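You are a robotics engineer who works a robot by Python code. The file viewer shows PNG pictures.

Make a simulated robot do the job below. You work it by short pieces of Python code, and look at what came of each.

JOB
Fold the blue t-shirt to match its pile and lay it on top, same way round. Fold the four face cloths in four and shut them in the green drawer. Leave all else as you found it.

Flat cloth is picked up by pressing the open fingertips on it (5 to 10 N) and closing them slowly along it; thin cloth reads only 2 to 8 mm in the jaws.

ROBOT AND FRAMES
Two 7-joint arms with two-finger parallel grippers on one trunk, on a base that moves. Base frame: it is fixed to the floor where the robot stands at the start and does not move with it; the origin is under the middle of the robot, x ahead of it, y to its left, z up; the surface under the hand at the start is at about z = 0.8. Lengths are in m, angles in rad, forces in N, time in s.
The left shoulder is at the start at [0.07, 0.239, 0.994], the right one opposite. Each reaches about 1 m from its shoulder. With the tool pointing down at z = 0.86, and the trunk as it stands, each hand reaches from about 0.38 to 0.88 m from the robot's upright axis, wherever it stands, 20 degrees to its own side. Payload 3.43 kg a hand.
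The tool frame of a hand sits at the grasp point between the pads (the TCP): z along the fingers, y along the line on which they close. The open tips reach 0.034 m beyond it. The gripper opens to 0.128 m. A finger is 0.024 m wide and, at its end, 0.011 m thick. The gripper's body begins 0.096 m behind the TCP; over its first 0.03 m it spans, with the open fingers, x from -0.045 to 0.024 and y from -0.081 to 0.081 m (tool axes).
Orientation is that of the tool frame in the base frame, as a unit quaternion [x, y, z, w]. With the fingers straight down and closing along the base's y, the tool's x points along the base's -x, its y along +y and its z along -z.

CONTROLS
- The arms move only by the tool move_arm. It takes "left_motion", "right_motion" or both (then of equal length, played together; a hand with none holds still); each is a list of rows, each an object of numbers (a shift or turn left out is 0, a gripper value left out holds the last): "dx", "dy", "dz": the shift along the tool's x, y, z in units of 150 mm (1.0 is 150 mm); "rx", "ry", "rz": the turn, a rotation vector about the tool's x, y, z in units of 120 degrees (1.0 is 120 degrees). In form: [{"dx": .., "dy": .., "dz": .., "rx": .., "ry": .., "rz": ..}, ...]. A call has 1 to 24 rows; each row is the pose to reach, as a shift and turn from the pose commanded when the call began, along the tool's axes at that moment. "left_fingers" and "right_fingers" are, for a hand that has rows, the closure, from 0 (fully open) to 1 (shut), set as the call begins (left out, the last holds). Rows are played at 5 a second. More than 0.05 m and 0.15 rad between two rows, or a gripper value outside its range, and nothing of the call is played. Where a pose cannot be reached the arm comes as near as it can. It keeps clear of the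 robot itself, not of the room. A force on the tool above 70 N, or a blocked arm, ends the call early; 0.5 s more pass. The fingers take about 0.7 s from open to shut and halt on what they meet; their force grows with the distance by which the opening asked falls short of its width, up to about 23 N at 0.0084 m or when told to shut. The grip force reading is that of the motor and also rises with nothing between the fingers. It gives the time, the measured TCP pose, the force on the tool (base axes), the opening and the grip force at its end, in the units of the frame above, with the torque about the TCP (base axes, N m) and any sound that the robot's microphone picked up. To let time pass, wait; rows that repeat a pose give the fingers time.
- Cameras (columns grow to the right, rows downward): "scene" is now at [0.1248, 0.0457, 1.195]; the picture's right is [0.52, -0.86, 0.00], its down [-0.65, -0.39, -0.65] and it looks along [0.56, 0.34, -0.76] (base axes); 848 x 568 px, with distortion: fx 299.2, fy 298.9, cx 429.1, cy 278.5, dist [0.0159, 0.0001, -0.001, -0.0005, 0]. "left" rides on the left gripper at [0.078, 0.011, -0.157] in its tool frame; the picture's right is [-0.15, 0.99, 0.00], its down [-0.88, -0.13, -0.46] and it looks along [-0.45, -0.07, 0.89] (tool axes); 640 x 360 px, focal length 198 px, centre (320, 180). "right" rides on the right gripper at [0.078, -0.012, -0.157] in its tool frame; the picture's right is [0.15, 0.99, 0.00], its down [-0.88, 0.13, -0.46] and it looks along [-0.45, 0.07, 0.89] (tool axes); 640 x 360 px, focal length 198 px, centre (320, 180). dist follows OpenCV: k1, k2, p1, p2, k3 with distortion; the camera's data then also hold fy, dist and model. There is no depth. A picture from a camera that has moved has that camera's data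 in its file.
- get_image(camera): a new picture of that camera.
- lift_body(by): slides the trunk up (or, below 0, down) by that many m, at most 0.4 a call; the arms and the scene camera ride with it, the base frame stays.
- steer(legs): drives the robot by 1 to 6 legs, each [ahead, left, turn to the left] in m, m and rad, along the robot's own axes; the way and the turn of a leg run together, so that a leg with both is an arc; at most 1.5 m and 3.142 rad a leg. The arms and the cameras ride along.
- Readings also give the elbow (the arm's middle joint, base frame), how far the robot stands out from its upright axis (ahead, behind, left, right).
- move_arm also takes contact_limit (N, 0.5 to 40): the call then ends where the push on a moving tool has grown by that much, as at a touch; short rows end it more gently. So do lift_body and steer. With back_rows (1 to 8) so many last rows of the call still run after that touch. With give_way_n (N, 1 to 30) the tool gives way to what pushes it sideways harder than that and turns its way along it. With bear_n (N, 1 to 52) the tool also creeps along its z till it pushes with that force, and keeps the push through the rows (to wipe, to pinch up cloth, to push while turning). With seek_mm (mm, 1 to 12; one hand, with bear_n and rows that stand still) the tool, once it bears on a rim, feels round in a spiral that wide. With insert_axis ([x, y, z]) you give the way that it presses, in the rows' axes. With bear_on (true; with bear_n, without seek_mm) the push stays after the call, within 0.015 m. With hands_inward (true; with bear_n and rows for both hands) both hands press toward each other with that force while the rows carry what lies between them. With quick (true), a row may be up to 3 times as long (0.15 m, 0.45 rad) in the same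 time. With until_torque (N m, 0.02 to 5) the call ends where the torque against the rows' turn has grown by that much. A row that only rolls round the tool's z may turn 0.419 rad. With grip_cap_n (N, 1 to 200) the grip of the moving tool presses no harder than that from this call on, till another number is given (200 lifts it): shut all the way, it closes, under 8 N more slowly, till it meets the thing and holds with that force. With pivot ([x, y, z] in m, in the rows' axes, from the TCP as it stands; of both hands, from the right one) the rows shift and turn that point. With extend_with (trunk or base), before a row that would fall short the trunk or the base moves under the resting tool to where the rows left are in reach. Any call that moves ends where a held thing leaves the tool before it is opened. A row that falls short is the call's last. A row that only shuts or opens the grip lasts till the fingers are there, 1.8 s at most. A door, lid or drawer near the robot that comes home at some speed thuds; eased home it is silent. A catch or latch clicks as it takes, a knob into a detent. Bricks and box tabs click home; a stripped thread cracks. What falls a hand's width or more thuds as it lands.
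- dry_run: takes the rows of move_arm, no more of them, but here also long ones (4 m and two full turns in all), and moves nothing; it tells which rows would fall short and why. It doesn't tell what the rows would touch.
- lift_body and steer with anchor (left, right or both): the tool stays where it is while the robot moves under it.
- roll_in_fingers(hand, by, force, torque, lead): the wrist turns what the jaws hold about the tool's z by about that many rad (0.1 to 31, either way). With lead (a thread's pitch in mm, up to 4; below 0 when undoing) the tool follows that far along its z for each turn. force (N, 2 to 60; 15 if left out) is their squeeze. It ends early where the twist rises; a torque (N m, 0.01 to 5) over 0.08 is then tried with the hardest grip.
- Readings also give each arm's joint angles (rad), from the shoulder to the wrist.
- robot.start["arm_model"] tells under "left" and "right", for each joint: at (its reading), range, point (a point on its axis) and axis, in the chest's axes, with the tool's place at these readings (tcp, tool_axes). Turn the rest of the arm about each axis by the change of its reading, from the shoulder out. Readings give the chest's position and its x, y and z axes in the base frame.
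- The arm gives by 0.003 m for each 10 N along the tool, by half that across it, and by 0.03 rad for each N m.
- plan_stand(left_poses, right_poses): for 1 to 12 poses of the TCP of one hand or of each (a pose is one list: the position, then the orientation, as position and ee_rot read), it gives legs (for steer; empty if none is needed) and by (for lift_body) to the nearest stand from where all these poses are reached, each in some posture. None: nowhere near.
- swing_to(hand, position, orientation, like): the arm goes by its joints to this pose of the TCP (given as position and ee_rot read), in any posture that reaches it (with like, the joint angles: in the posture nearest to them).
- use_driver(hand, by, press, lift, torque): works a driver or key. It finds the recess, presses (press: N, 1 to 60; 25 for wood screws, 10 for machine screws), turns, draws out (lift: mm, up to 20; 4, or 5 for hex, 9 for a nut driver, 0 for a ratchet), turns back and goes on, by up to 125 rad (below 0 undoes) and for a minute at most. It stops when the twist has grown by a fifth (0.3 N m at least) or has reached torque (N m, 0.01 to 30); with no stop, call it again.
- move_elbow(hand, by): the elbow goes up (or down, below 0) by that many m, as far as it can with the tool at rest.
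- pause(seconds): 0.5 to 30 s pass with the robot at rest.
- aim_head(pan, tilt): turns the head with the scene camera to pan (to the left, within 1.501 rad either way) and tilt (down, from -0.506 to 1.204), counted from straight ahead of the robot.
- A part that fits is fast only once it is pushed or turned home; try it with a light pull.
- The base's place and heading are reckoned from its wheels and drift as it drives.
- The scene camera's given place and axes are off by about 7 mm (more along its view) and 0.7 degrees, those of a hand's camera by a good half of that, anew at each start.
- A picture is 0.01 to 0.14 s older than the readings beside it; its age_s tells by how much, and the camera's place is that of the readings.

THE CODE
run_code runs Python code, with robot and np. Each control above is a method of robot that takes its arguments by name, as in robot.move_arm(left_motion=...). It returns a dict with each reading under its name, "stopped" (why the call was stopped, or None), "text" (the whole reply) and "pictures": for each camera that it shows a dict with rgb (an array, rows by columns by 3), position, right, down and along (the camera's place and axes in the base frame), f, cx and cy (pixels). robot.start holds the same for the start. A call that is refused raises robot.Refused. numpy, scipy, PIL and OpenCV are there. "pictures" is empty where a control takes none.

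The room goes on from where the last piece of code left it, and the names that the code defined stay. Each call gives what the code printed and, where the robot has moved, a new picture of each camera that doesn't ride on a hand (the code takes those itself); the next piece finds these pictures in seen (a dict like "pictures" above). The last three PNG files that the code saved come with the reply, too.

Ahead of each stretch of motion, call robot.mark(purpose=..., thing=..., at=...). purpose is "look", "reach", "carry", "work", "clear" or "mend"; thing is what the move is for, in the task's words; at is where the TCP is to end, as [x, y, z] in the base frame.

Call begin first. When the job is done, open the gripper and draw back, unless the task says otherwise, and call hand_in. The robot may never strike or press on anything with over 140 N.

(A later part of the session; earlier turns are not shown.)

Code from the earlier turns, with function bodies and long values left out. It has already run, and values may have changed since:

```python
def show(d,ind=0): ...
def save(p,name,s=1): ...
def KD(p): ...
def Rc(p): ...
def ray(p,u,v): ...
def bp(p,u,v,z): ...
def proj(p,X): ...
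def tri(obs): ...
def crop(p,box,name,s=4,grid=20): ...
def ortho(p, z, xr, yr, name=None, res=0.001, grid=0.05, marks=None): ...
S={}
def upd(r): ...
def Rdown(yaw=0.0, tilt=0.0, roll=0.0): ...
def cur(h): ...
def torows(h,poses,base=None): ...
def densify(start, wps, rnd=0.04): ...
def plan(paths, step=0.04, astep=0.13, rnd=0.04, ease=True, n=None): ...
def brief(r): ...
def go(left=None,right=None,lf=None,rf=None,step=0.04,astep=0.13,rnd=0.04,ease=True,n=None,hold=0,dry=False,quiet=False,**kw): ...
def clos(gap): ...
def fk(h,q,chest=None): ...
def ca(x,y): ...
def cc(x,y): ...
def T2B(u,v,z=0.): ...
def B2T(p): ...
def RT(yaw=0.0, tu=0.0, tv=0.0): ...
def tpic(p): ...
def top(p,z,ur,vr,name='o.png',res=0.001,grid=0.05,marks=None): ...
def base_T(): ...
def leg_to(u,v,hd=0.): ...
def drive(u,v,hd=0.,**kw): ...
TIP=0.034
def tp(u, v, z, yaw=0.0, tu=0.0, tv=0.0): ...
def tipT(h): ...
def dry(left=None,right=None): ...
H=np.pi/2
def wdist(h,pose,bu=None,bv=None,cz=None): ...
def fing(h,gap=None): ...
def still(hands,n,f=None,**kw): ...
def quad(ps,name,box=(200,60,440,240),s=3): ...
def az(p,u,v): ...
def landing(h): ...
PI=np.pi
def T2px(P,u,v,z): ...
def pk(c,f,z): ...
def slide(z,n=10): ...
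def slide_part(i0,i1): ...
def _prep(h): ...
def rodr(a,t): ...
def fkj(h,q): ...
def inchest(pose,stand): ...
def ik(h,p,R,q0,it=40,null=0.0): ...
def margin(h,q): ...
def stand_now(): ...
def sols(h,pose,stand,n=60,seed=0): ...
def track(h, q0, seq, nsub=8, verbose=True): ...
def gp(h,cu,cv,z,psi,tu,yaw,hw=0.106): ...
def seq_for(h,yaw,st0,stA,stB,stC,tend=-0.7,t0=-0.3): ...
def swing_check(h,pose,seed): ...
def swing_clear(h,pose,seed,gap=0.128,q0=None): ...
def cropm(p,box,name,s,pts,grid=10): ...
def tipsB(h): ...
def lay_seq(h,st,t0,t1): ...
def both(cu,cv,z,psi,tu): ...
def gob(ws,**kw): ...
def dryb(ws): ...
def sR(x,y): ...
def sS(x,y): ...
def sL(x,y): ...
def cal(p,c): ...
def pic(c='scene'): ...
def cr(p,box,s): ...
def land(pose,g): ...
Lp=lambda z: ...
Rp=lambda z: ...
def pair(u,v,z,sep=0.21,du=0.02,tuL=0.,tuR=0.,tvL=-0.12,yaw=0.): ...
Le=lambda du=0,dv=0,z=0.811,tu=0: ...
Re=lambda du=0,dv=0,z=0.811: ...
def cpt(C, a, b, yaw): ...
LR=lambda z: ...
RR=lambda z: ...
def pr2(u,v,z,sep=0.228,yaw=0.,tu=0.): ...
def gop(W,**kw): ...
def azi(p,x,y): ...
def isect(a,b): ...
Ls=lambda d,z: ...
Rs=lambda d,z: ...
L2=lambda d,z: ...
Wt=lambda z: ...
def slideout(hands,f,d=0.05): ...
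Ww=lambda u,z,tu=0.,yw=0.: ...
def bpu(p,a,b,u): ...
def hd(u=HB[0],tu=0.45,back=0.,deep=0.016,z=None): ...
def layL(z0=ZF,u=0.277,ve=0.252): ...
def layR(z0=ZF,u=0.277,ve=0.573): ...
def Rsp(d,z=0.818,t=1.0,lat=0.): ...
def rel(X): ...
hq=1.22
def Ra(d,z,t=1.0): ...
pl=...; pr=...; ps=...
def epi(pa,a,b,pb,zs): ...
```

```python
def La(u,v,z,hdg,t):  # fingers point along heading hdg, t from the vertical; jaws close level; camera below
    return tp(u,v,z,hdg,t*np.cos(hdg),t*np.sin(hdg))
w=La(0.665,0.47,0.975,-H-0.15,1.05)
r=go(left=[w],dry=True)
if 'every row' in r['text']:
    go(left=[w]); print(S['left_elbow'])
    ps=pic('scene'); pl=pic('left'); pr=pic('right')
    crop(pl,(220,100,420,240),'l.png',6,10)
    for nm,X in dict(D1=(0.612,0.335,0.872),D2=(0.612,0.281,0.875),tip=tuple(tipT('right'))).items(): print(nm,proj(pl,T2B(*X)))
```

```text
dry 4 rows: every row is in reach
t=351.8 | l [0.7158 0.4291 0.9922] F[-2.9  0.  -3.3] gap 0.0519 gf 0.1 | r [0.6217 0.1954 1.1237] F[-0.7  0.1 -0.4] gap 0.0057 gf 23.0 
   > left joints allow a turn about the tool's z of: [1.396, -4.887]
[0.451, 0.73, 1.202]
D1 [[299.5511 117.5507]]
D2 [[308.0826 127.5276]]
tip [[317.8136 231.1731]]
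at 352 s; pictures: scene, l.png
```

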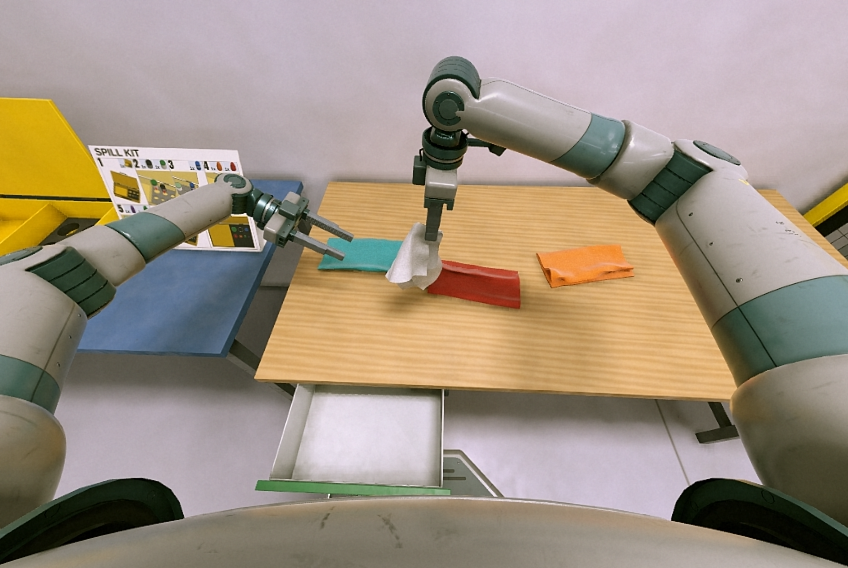

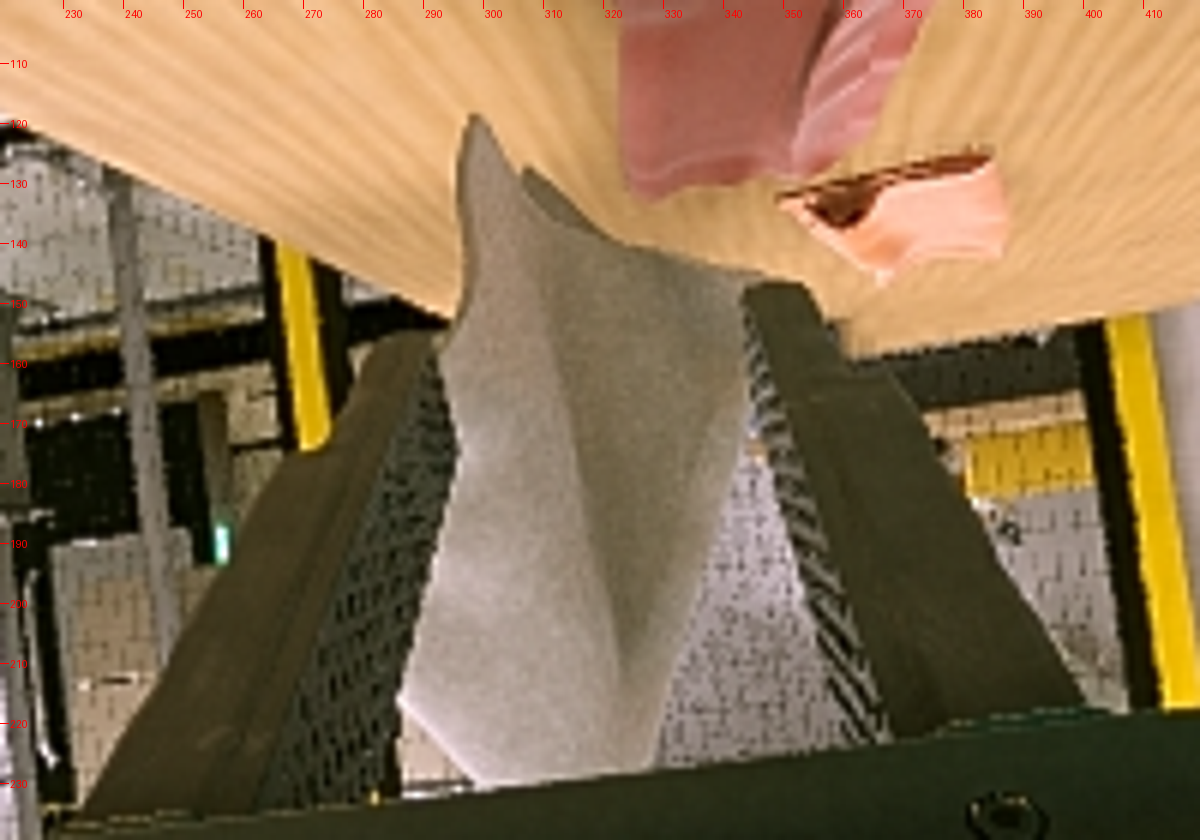

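```python
for nm,obs in [('D1',[(ps,403,288.5),(pl,298.5,118.5)]),('D2',[(ps,423,288.5),(pl,307,127)]),('E2',[(ps,397,283),(pl,296,128)]),('E1',[(ps,414,284.5),(pl,305,130)]),('E2top',[(ps,385.5,275),(pl,286,216)]),('E2mid',[(ps,392,280),(pl,296,150)])]:
    X,e=tri(obs); print(nm,np.round(B2T(X),3),e)
D1=B2T(tri([(ps,403,288.5),(pl,298.5,118.5)])[0])
up=0.065
w1=La(D1[0],D1[1]+0.07,D1[2]+up+0.016,-H,1.45); w2=La(D1[0],D1[1]-0.014,D1[2]+up+0.016,-H,1.45)
go(left=[w1,w2],right=[tp(0.60,0.26,1.09+up,-3*H,0,0.1)]*2,dry=True)
track('left',S['left_joint angles'],[(cur('left'),stand_now())]+[(w,stand_now()) for w in [w1,w2]]);
```

```text
D1 [0.611 0.335 0.874] [0.001, 0.001]
D2 [0.611 0.281 0.875] [0.0015, 0.0015]
E2 [0.611 0.35  0.896] [0.0031, 0.0031]
E1 [0.613 0.305 0.888] [0.0024, 0.0024]
E2top [0.558 0.352 1.033] [0.0152, 0.0152]
E2mid [0.602 0.357 0.931] [0.0031, 0.0031]
dry 7 rows: every row is in reach
    [ 0.48  0.6  -0.55  1.26  2.21 -1.35 -1.65] 0.0 0.65 [ 0.26  0.47 -0.31]
    [ 0.44  0.47 -0.51  1.35  2.05 -1.27 -1.54] 0.0 0.74 [ 0.26  0.42 -0.34]
at 353 s; pictures: scene
```

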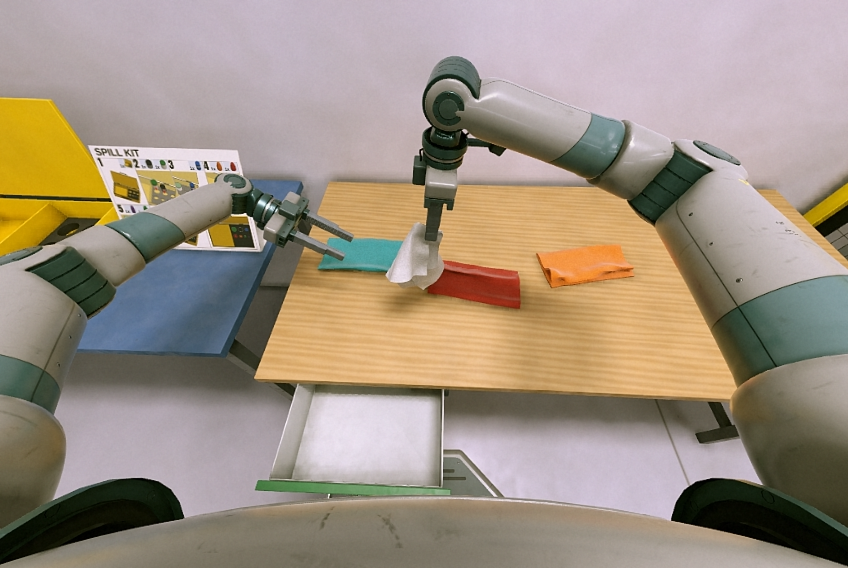

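```python
w1=La(D1[0],D1[1]+0.065,D1[2]+up+0.014,-H,1.45); w2=La(D1[0],D1[1]-0.016,D1[2]+up+0.014,-H,1.45)
robot.mark(purpose='mend',thing='white face cloth',at=list(map(float,w2[0])))
go(left=[w1],right=[tp(0.60,0.26,1.09+up,-3*H,0,0.1)],lf=clos(0.04),step=0.025)
ps=pic('scene'); pl=pic('left')
crop(pl,(240,100,400,220),'l.png',7,10); crop(ps,(350,180,460,290),'s.png',9,10)
print(proj(pl,T2B(D1[0],D1[1],D1[2]+up)),proj(ps,T2B(D1[0],D1[1],D1[2]+up)))
```

```text
t=354.4 | l [0.6502 0.3706 0.9571] F[-2.9 -0.5 -4.4] gap 0.0399 gf 0.0 | r [0.6225 0.1958 1.1884] F[-0.8  0.1 -0.7] gap 0.0057 gf 23.0 
   > left joints allow a turn about the tool's z of: [1.396, -4.887]
   > right joints allow a turn about the tool's z of: [3.142, -2.793]
[[319.709  140.0557]] [[400.9609 274.5968]]
at 355 s; pictures: scene, l.png, s.png
```

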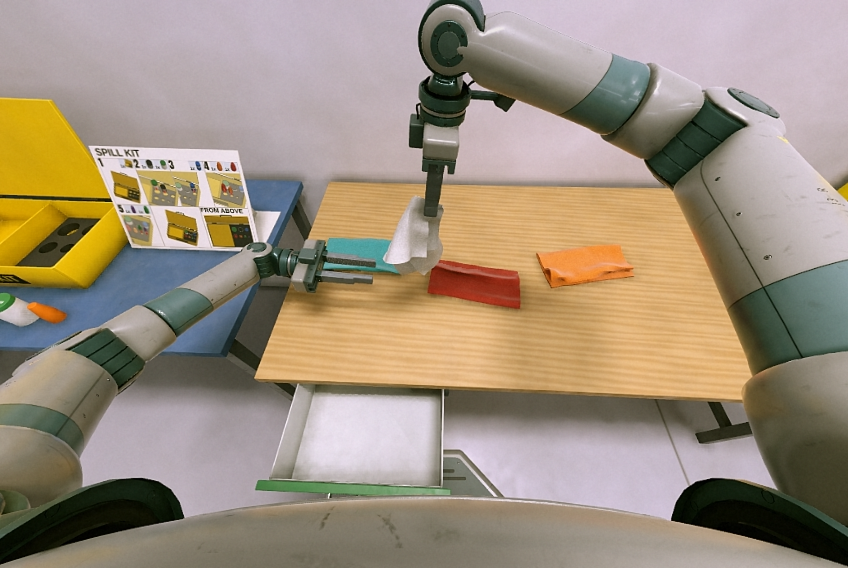

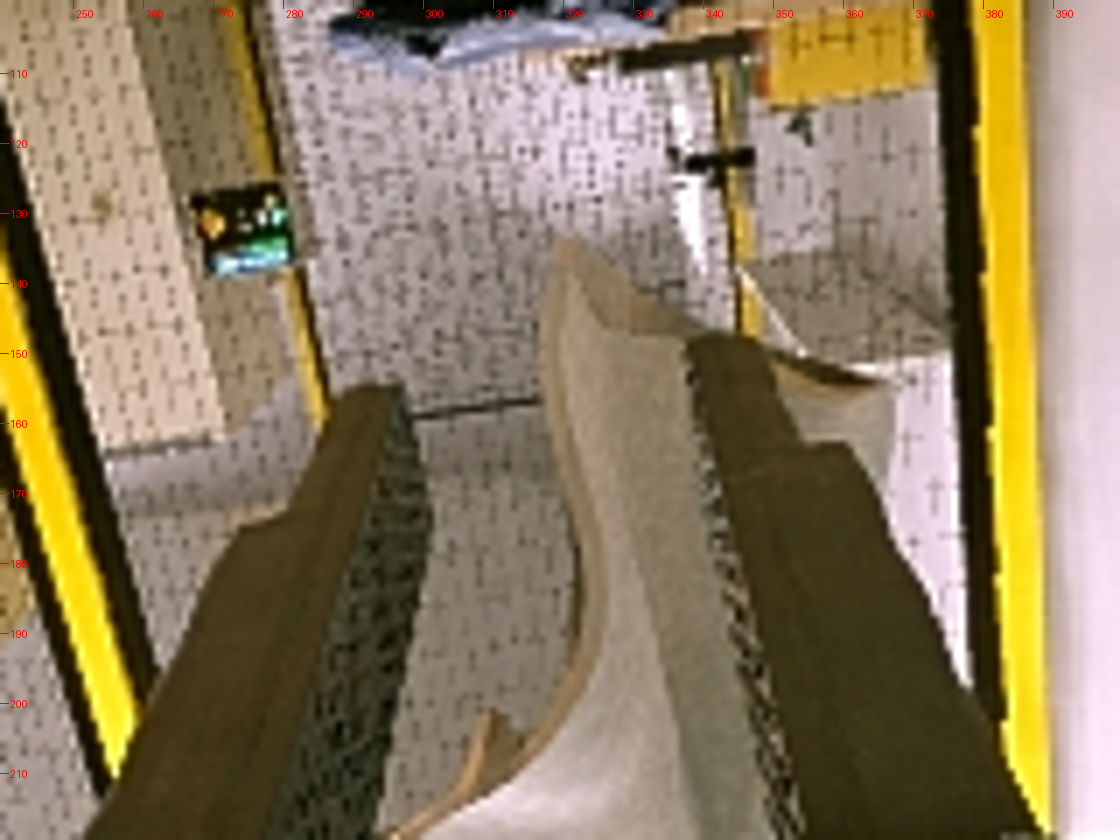

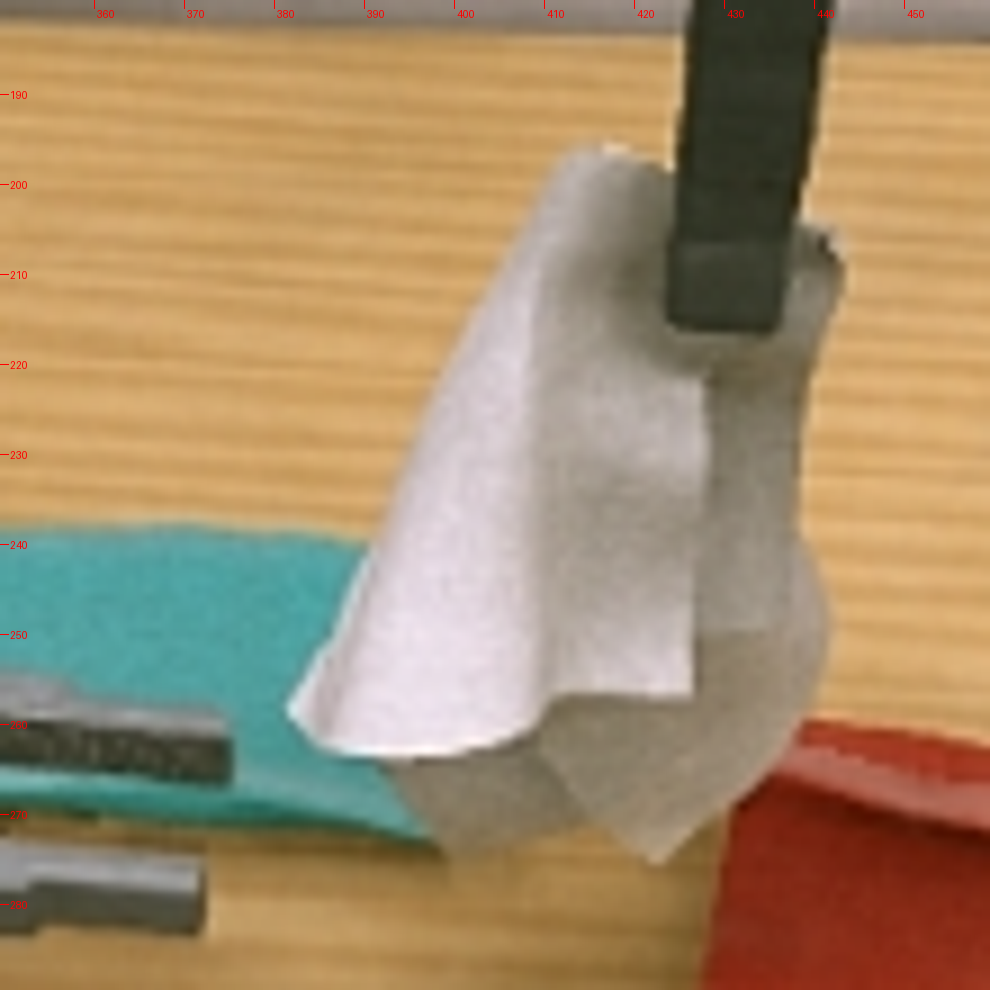

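```python
w2=La(D1[0]+0.002,D1[1]-0.016,D1[2]+up+0.012,-H,1.45)
go(left=[w2],step=0.025)
still(['left'],2,f=1.0,grip_cap_n=200)
if S['left_finger_gap']>0.0008:
    def Rl(u,v,z,hdg,t): return tp(u,v,z,hdg-2*PI,t*np.cos(hdg),t*np.sin(hdg))
    Lw=[La(0.61,0.33,0.96,-H,1.35),La(0.60,0.39,1.06,-H,0.75),tp(0.60,0.42,1.17,-H,0,-0.05)]
    Rw=[tp(0.60,0.22,1.19,-3*H,0,0.2),tp(0.61,0.12,1.10,-3*H,0,0.6),Rl(0.62,0.17,0.99,H,1.1)]
    r=go(left=Lw,right=Rw,dry=True)
    if 'every row' in r['text']:
        go(left=Lw,right=Rw,rf=clos(0.045),step=0.036,rnd=0.04)
        ps=pic('scene'); pl=pic('left'); pr=pic('right')
        crop(pl,(200,40,440,240),'l.png',4,20); crop(pr,(220,80,420,240),'r.png',5,10); crop(ps,(300,170,450,330),'s.png',6,10)
```

```text
t=356.3 | l [0.6454 0.2906 0.9555] F[-2.9 -1.  -4.5] gap 0.0399 gf 0.1 | r [0.6228 0.1959 1.1891] F[-0.6  0.5 -0.6] gap 0.0057 gf 23.0 
   > left joints allow a turn about the tool's z of: [1.396, -4.887]
t=357.1 | l [0.6454 0.2903 0.9553] F[-2.8 -1.2 -4.2] gap 0.0030 gf 23.0 | r [0.6228 0.196  1.189 ] F[-0.5  0.6 -0.7] gap 0.0057 gf 23.6 
   > left joints allow a turn about the tool's z of: [1.396, -4.887]
dry 13 rows: every row is in reach
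t=361.3 | l [0.639  0.358  1.2041] F[ 0.4 -0.1 -0.3] gap 0.0030 gf 22.6 | r [0.6295 0.0758 1.0056] F[-1.9 -0.3  0.5] gap 0.0447 gf 0.0 
   > left joints allow a turn about the tool's z of: [2.618, -3.316]
   > right joints allow a turn about the tool's z of: [4.712, -1.92]
at 362 s; pictures: scene, l.png, r.png, s.png
```

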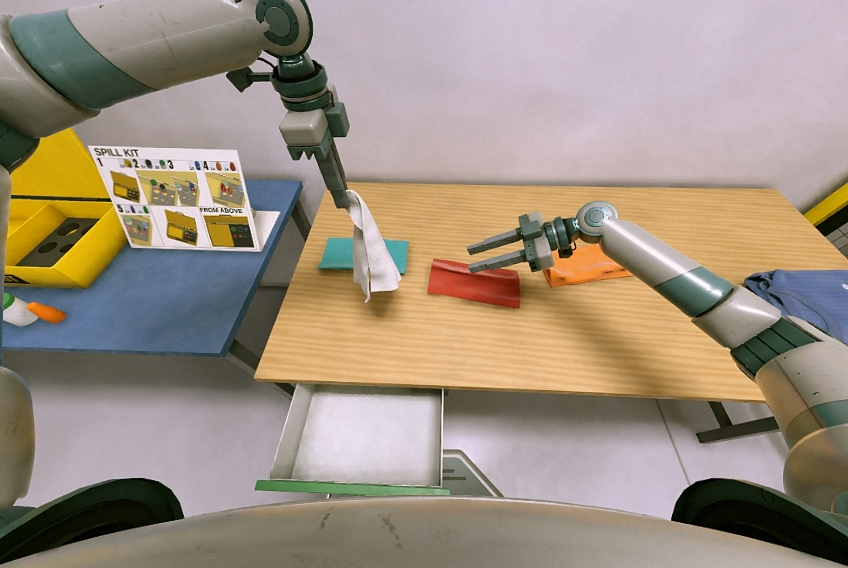

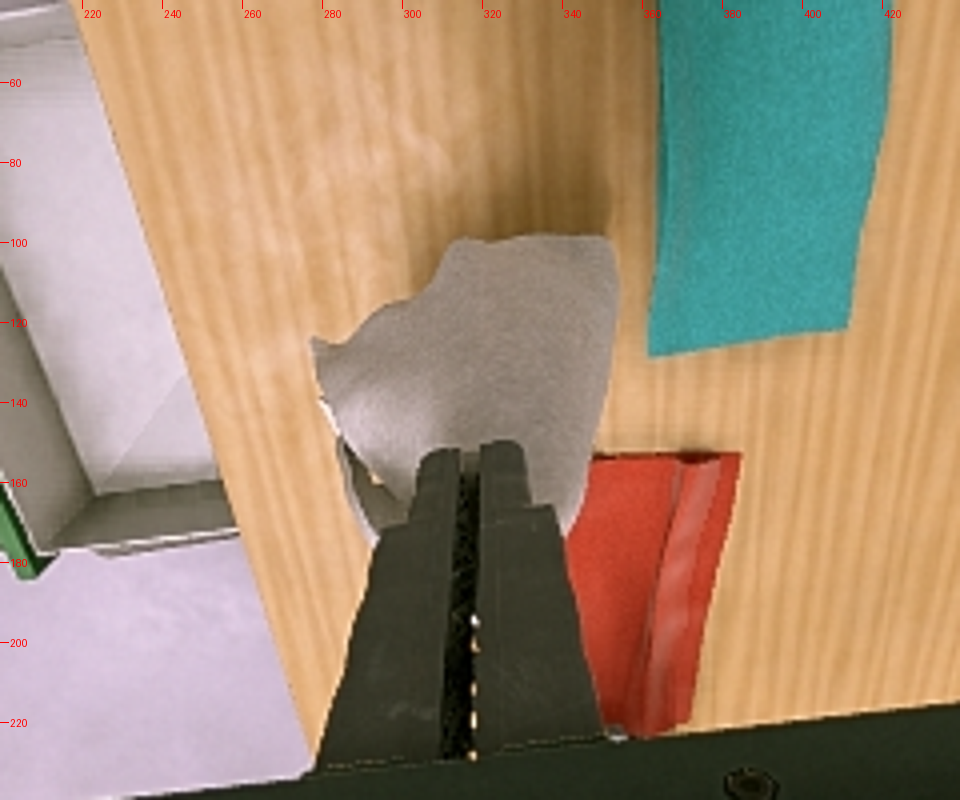

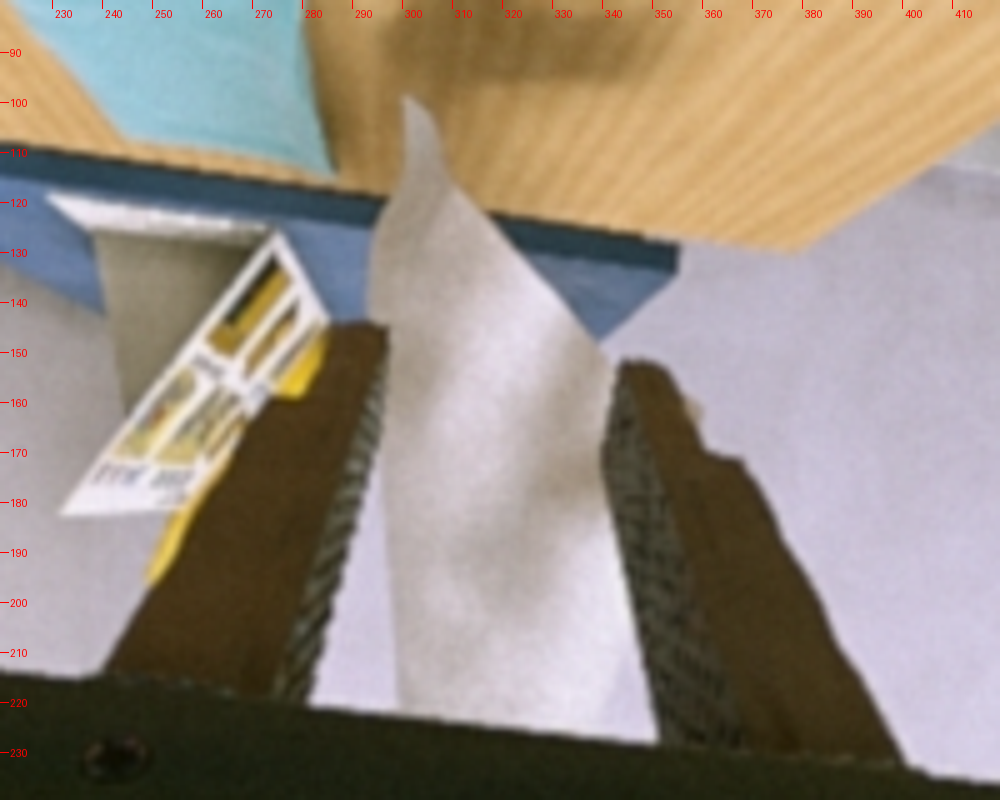

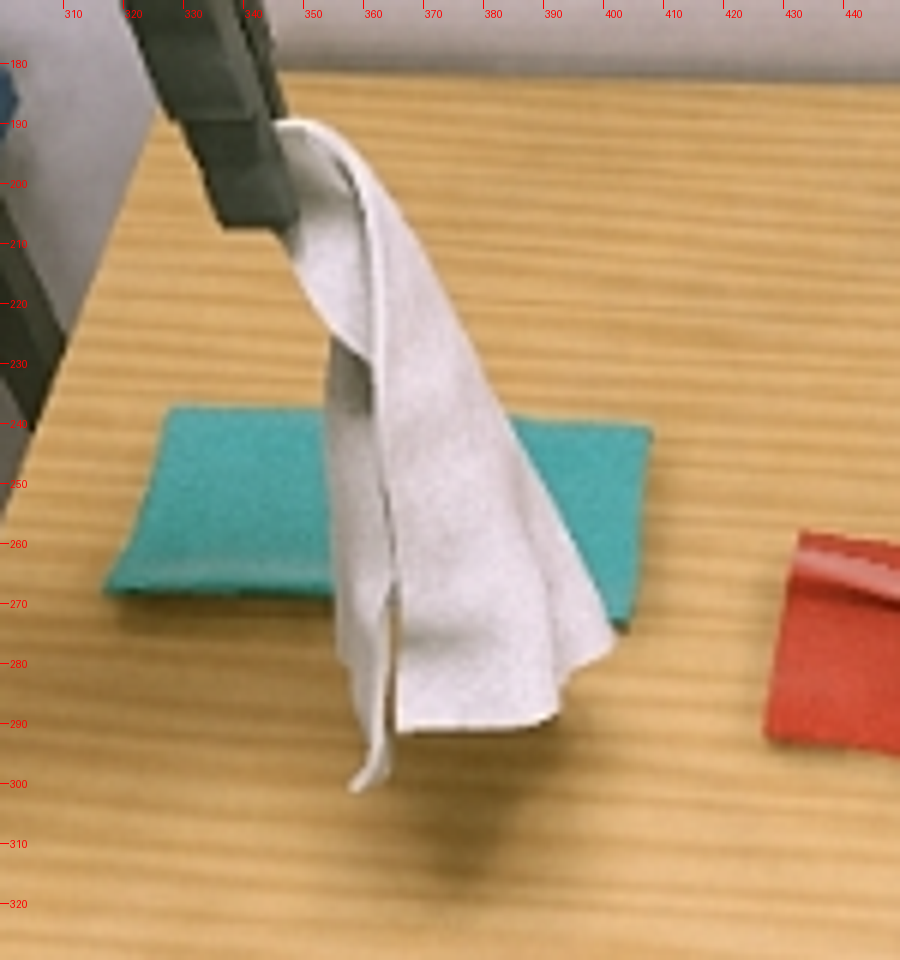

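```python
crop(pl,(260,85,360,185),'l.png',10,10); crop(ps,(345,255,410,310),'s.png',16,10)
for nm,obs in [('K1',[(ps,357.5,301.5),(pl,277.5,123.5)]),('K2',[(ps,365.5,291.5),(pl,279,139)]),('K2r',[(ps,365.5,291.5),(pr,360,161)]),('K1r',[(ps,357.5,301.5),(pr,360,161)]),('bottom',[(ps,402,277),(pr,300.5,98.5)])]:
    X,e=tri(obs); print(nm,np.round(B2T(X),3),e,np.round(np.linalg.norm(B2T(X)-tipT('left')),3),np.round(proj(pr,X)[0]))
print(tipT('left'))
```

```text
K1 [0.516 0.421 0.961] [0.0026, 0.0026] 0.225 [358. 163.]
K2 [0.52  0.399 0.995] [0.0012, 0.0012] 0.193 [356. 177.]
K2r [0.525 0.403 0.965] [0.012, 0.012] 0.218 [355. 164.]
K1r [0.513 0.423 0.958] [0.0032, 0.0032] 0.23 [359. 162.]
bottom [0.659 0.341 0.863] [0.0011, 0.0011] 0.323 [301.  98.]
[0.6    0.4186 1.1701]
at 362 s; pictures: l.png, s.png
```

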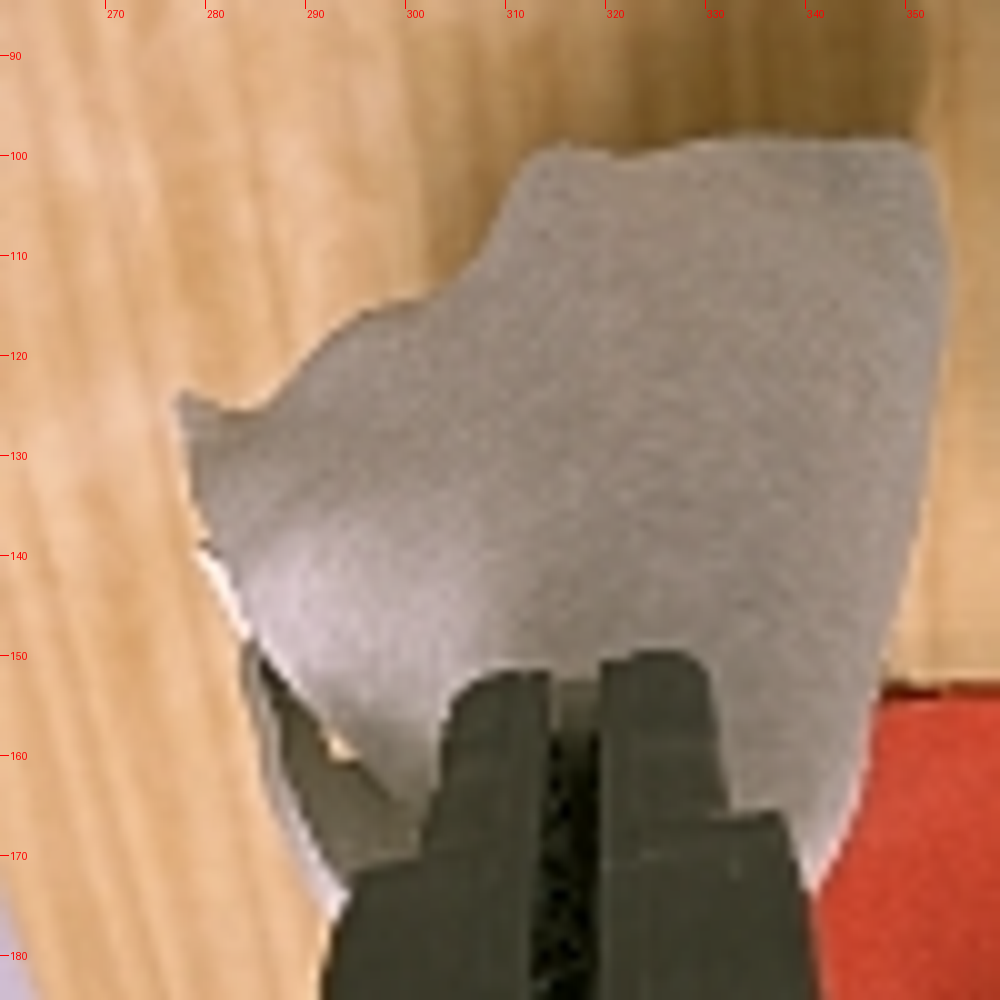

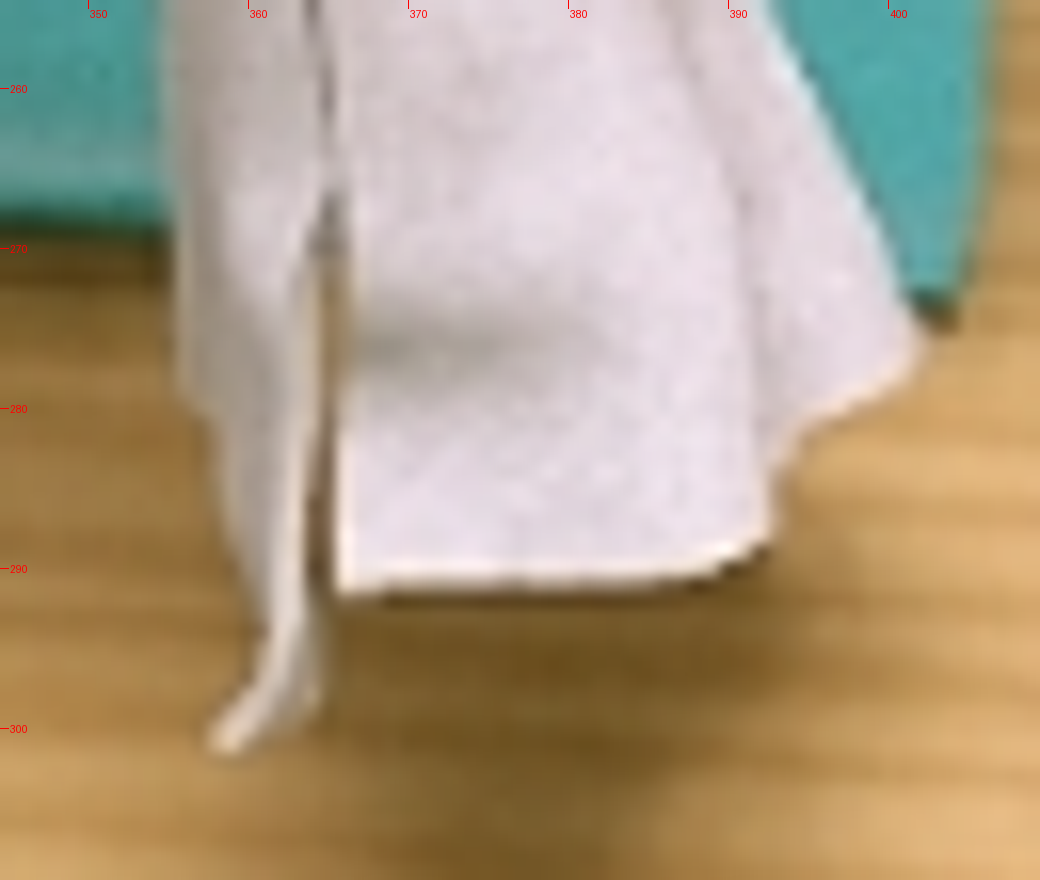

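```python
th=1.1; hq=0.98
K=np.array([*cpt((0.60,0.4186),-0.085,0.003,th),0.96]); print(K)
def Rk(d,dz=0.006,t=1.3,lat=0.):
    x=cpt(K[:2],d,lat,hq); return Rl(x[0],x[1],K[2]+dz-d/np.tan(t),hq,t)
lw=tp(0.60,0.42,1.17,-H+th,0.05*np.sin(th),-0.05*np.cos(th))
r=go(left=[lw,lw],right=[Rk(-0.075),Rk(0.025)],dry=True)
if 'every row' in r['text']:
    go(left=[lw],right=[Rk(-0.075)],rf=clos(0.04),astep=0.11)
    robot.pause(seconds=0.5) if False else None
    ps=pic('scene'); pl=pic('left'); pr=pic('right')
    crop(pl,(240,70,400,200),'l.png',6,10); crop(pr,(250,90,390,220),'r.png',7,10); crop(ps,(330,230,450,340),'s.png',9,10)
    print(proj(ps,T2B(*K)),proj(pl,T2B(*K)),proj(pr,T2B(*K)))
```

```text
[0.5588 0.3442 0.96  ]
dry 12 rows: every row is in reach
t=367.9 | l [0.6379 0.3595 1.2035] F[-0.1 -0.6 -0.6] gap 0.0030 gf 22.7 | r [0.5221 0.2036 0.9966] F[-1.8 -0.1 -1.5] gap 0.0396 gf 0.0 
   > left joints allow a turn about the tool's z of: [3.665, -2.269]
   > right joints allow a turn about the tool's z of: [2.618, -5.061]
[[394.2618 286.3077]] [[275.3254 122.3499]] [[319.4587 133.5484]]
at 368 s; pictures: scene, l.png, r.png, s.png
```

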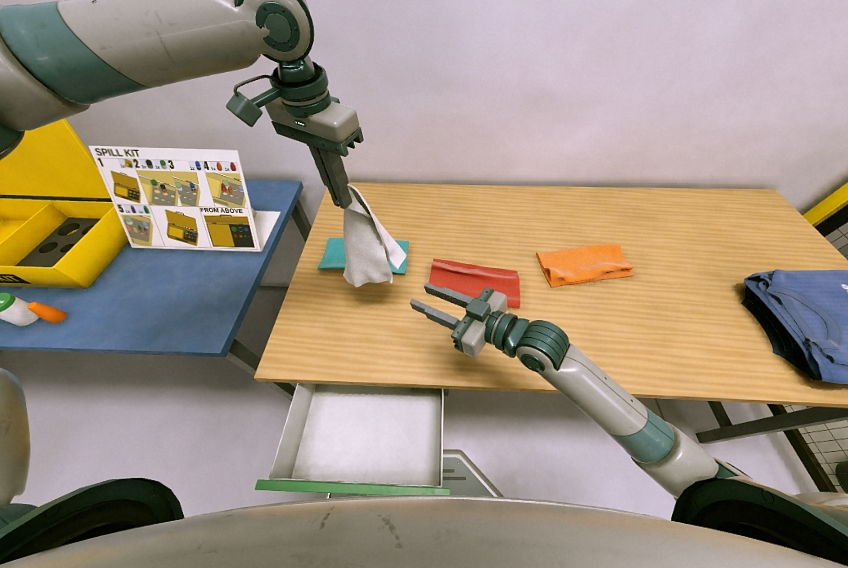

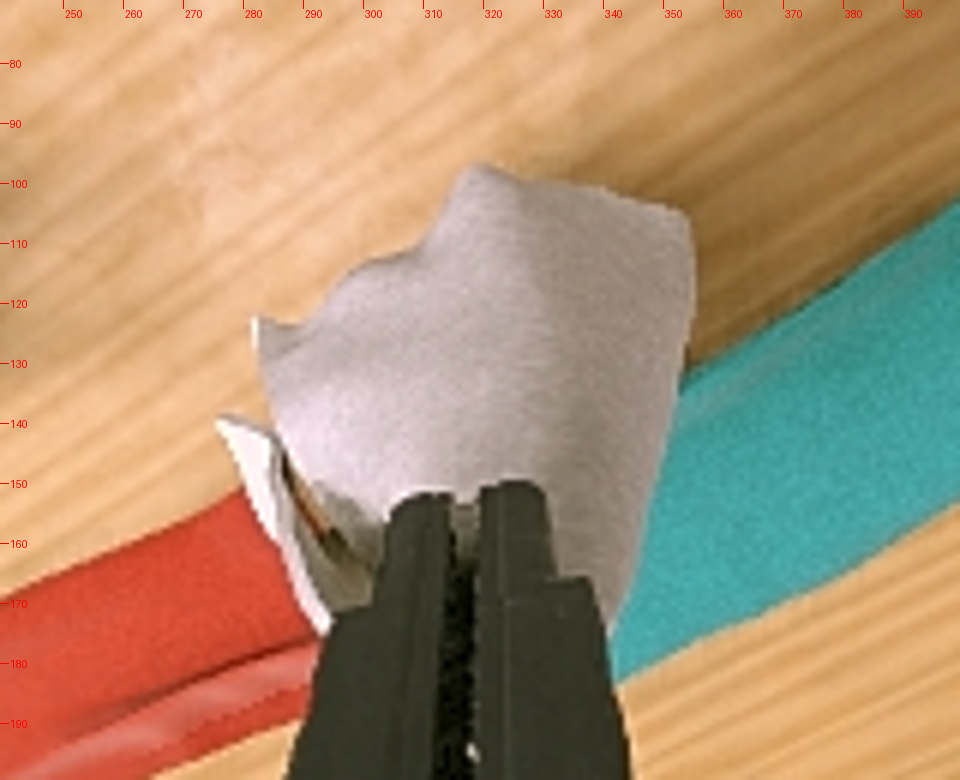

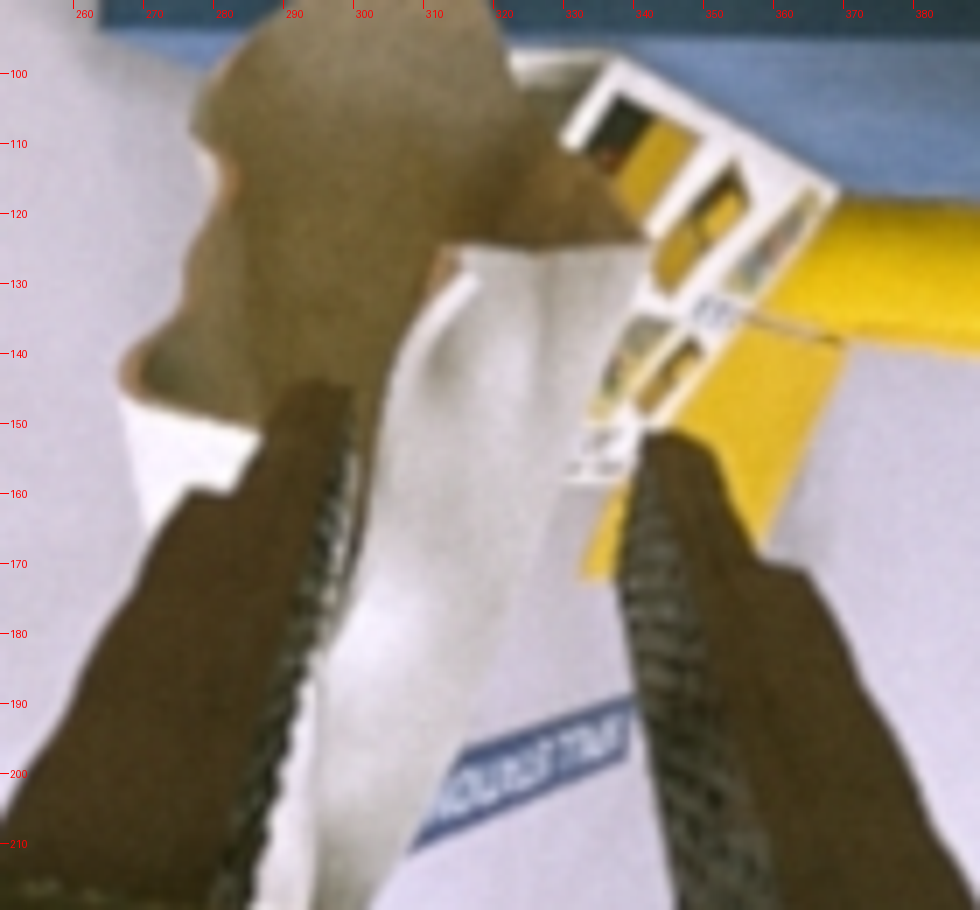

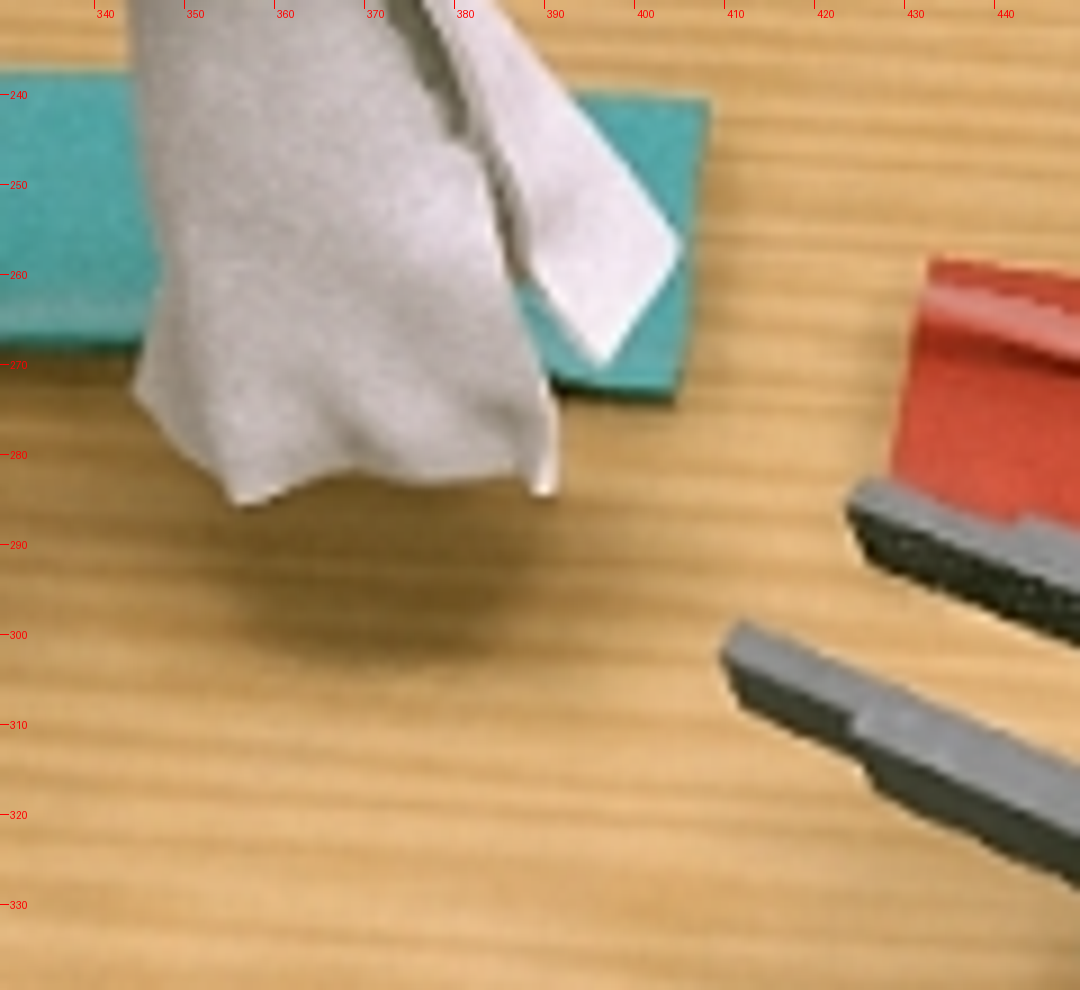

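```python
X,e=tri([(ps,390,284),(pl,282,122),(pr,317,128)]); K=B2T(X); print(np.round(K,4),e)
X,e=tri([(ps,396.5,270),(pl,276,139)]); print('K2',np.round(B2T(X),4),e)
X,e=tri([(ps,390.5,273),(pl,284,138),(pr,305,145)]); print('E1',np.round(B2T(X),4),e)
w=Rk(0.028,0.011,1.3,-0.006); print(B2T(w[0]+w[1].apply([0,0,TIP])))
go(right=[Rk(-0.02,0.011,1.3,-0.004),w],step=0.025)
ps=pic('scene'); pl=pic('left'); pr=pic('right')
crop(pl,(240,70,400,200),'l.png',6,10); crop(pr,(250,90,390,220),'r.png',7,10); crop(ps,(330,230,450,340),'s.png',9,10)
```

```text
[0.5685 0.3543 0.9533] [0.002, 0.0022, 0.0018]
K2 [0.5794 0.337  0.9975] [0.0005, 0.0005]
E1 [0.5859 0.3497 0.9802] [0.0047, 0.0063, 0.0018]
[0.5891 0.3743 0.9566]
t=371.0 | l [0.6376 0.3605 1.2041] F[ 0.1  0.  -0.4] gap 0.0030 gf 22.8 | r [0.602  0.289  0.9654] F[-2.1  0.1 -0.7] gap 0.0396 gf 0.0 
   > right joints allow a turn about the tool's z of: [1.745, -5.411]
at 371 s; pictures: scene, l.png, r.png, s.png
```

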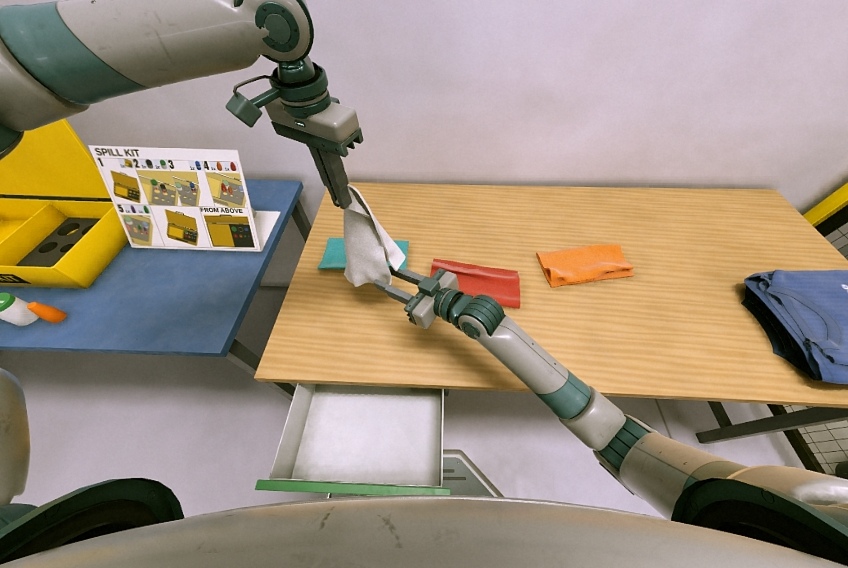

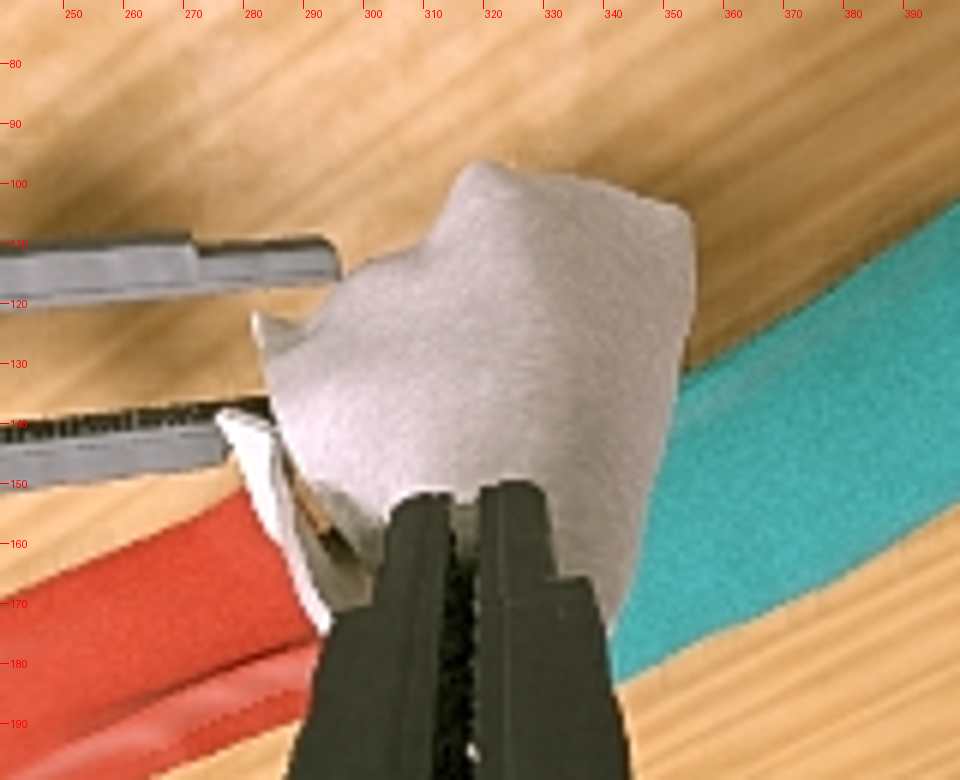

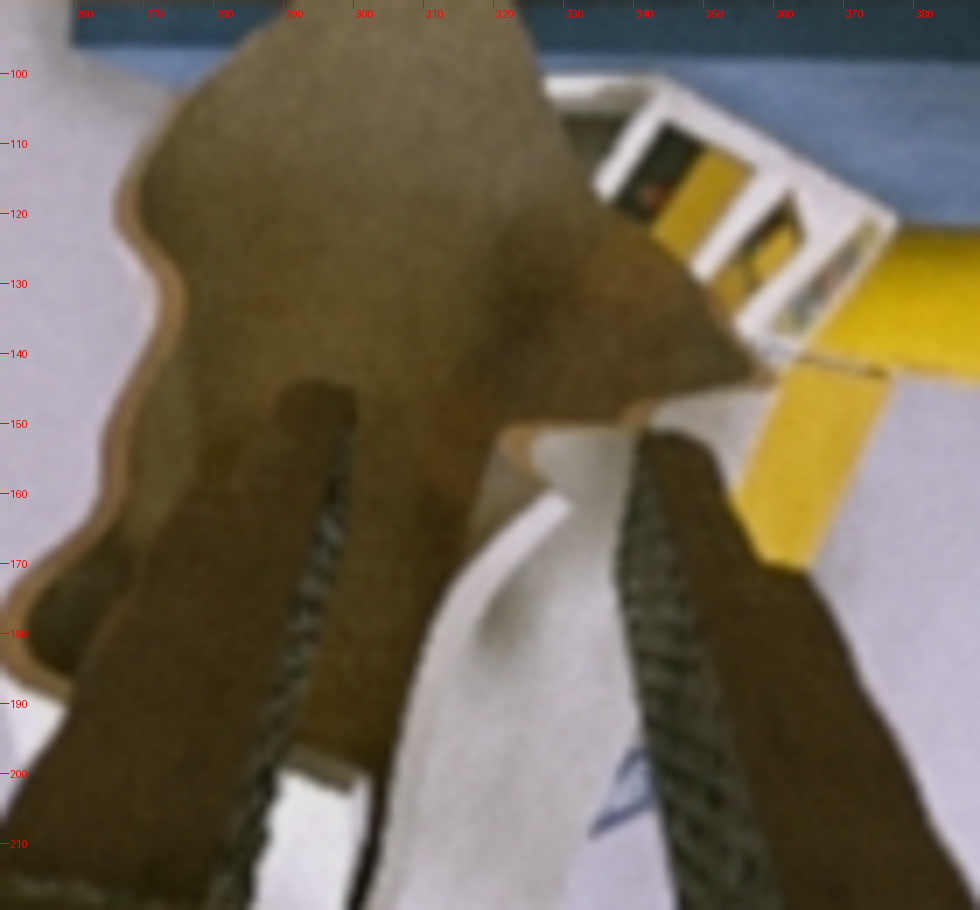

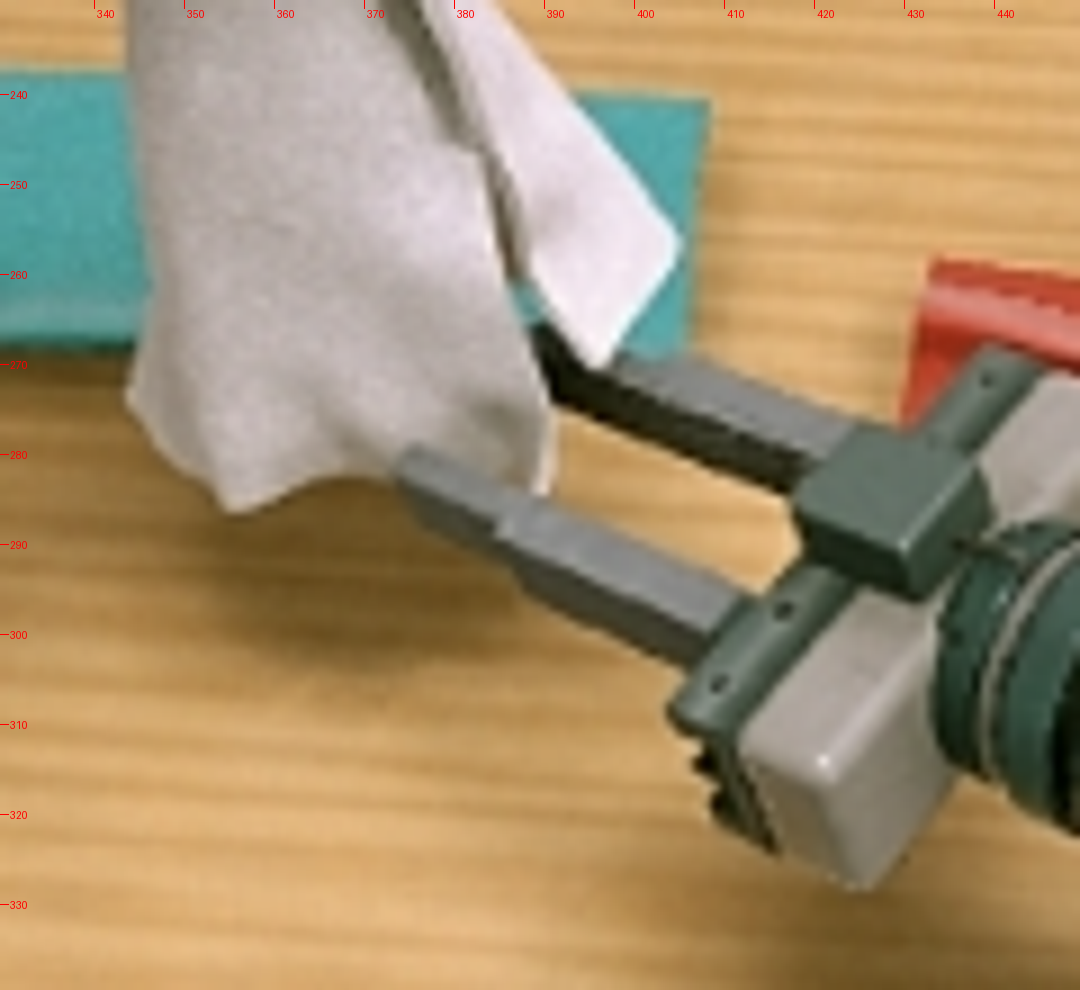

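```python
still(['right'],2,f=1.0,grip_cap_n=200)
if S['right_finger_gap']>0.0008:
    Lw=[tp(0.62,0.47,1.16,-H+0.8,0.1,-0.2),tp(0.65,0.54,1.13,-H+0.4,0.1,-0.45),tp(0.68,0.592,1.095,-H,0,-0.6)]
    Rw=[Rl(0.60,0.365,0.975,1.15,0.95),Rl(0.635,0.355,1.02,1.35,0.55),tp(0.68,0.358,1.095,-3*H,0,0.15)]
    for a,b in zip(Lw,Rw): print(np.linalg.norm((a[0]+a[1].apply([0,0,TIP]))-(b[0]+b[1].apply([0,0,TIP]))))
    r=go(left=Lw,right=Rw,dry=True)
    if 'every row' in r['text']:
        go(left=Lw,right=Rw,step=0.03,astep=0.12,rnd=0.03)
        ps=pic('scene'); pl=pic('left'); pr=pic('right')
        crop(pl,(200,40,440,240),'l.png',4,20); crop(pr,(200,40,440,240),'r.png',4,20); crop(ps,(260,160,450,320),'s.png',6,10)
```

```text
t=372.1 | l [0.6375 0.3603 1.2041] F[ 0.2  0.1 -0.6] gap 0.0030 gf 23.1 | r [0.6028 0.288  0.9654] F[-1.8  0.2 -0.7] gap 0.0030 gf 23.5 
   > right joints allow a turn about the tool's z of: [1.745, -5.411]
0.21365860619221497
0.2157544901039141
0.23400000000000007
dry 12 rows: every row is in reach
t=375.4 | l [0.7368 0.5391 1.1237] F[-1.4 -0.5 -2.2] gap 0.0030 gf 22.6 | r [0.7114 0.2824 1.1287] F[-0.7  0.8 -0.3] gap 0.0030 gf 22.7 
   > left joints allow a turn about the tool's z of: [1.745, -4.363]
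   > right joints allow a turn about the tool's z of: [3.491, -2.618]
at 376 s; pictures: scene, l.png, r.png, s.png
```

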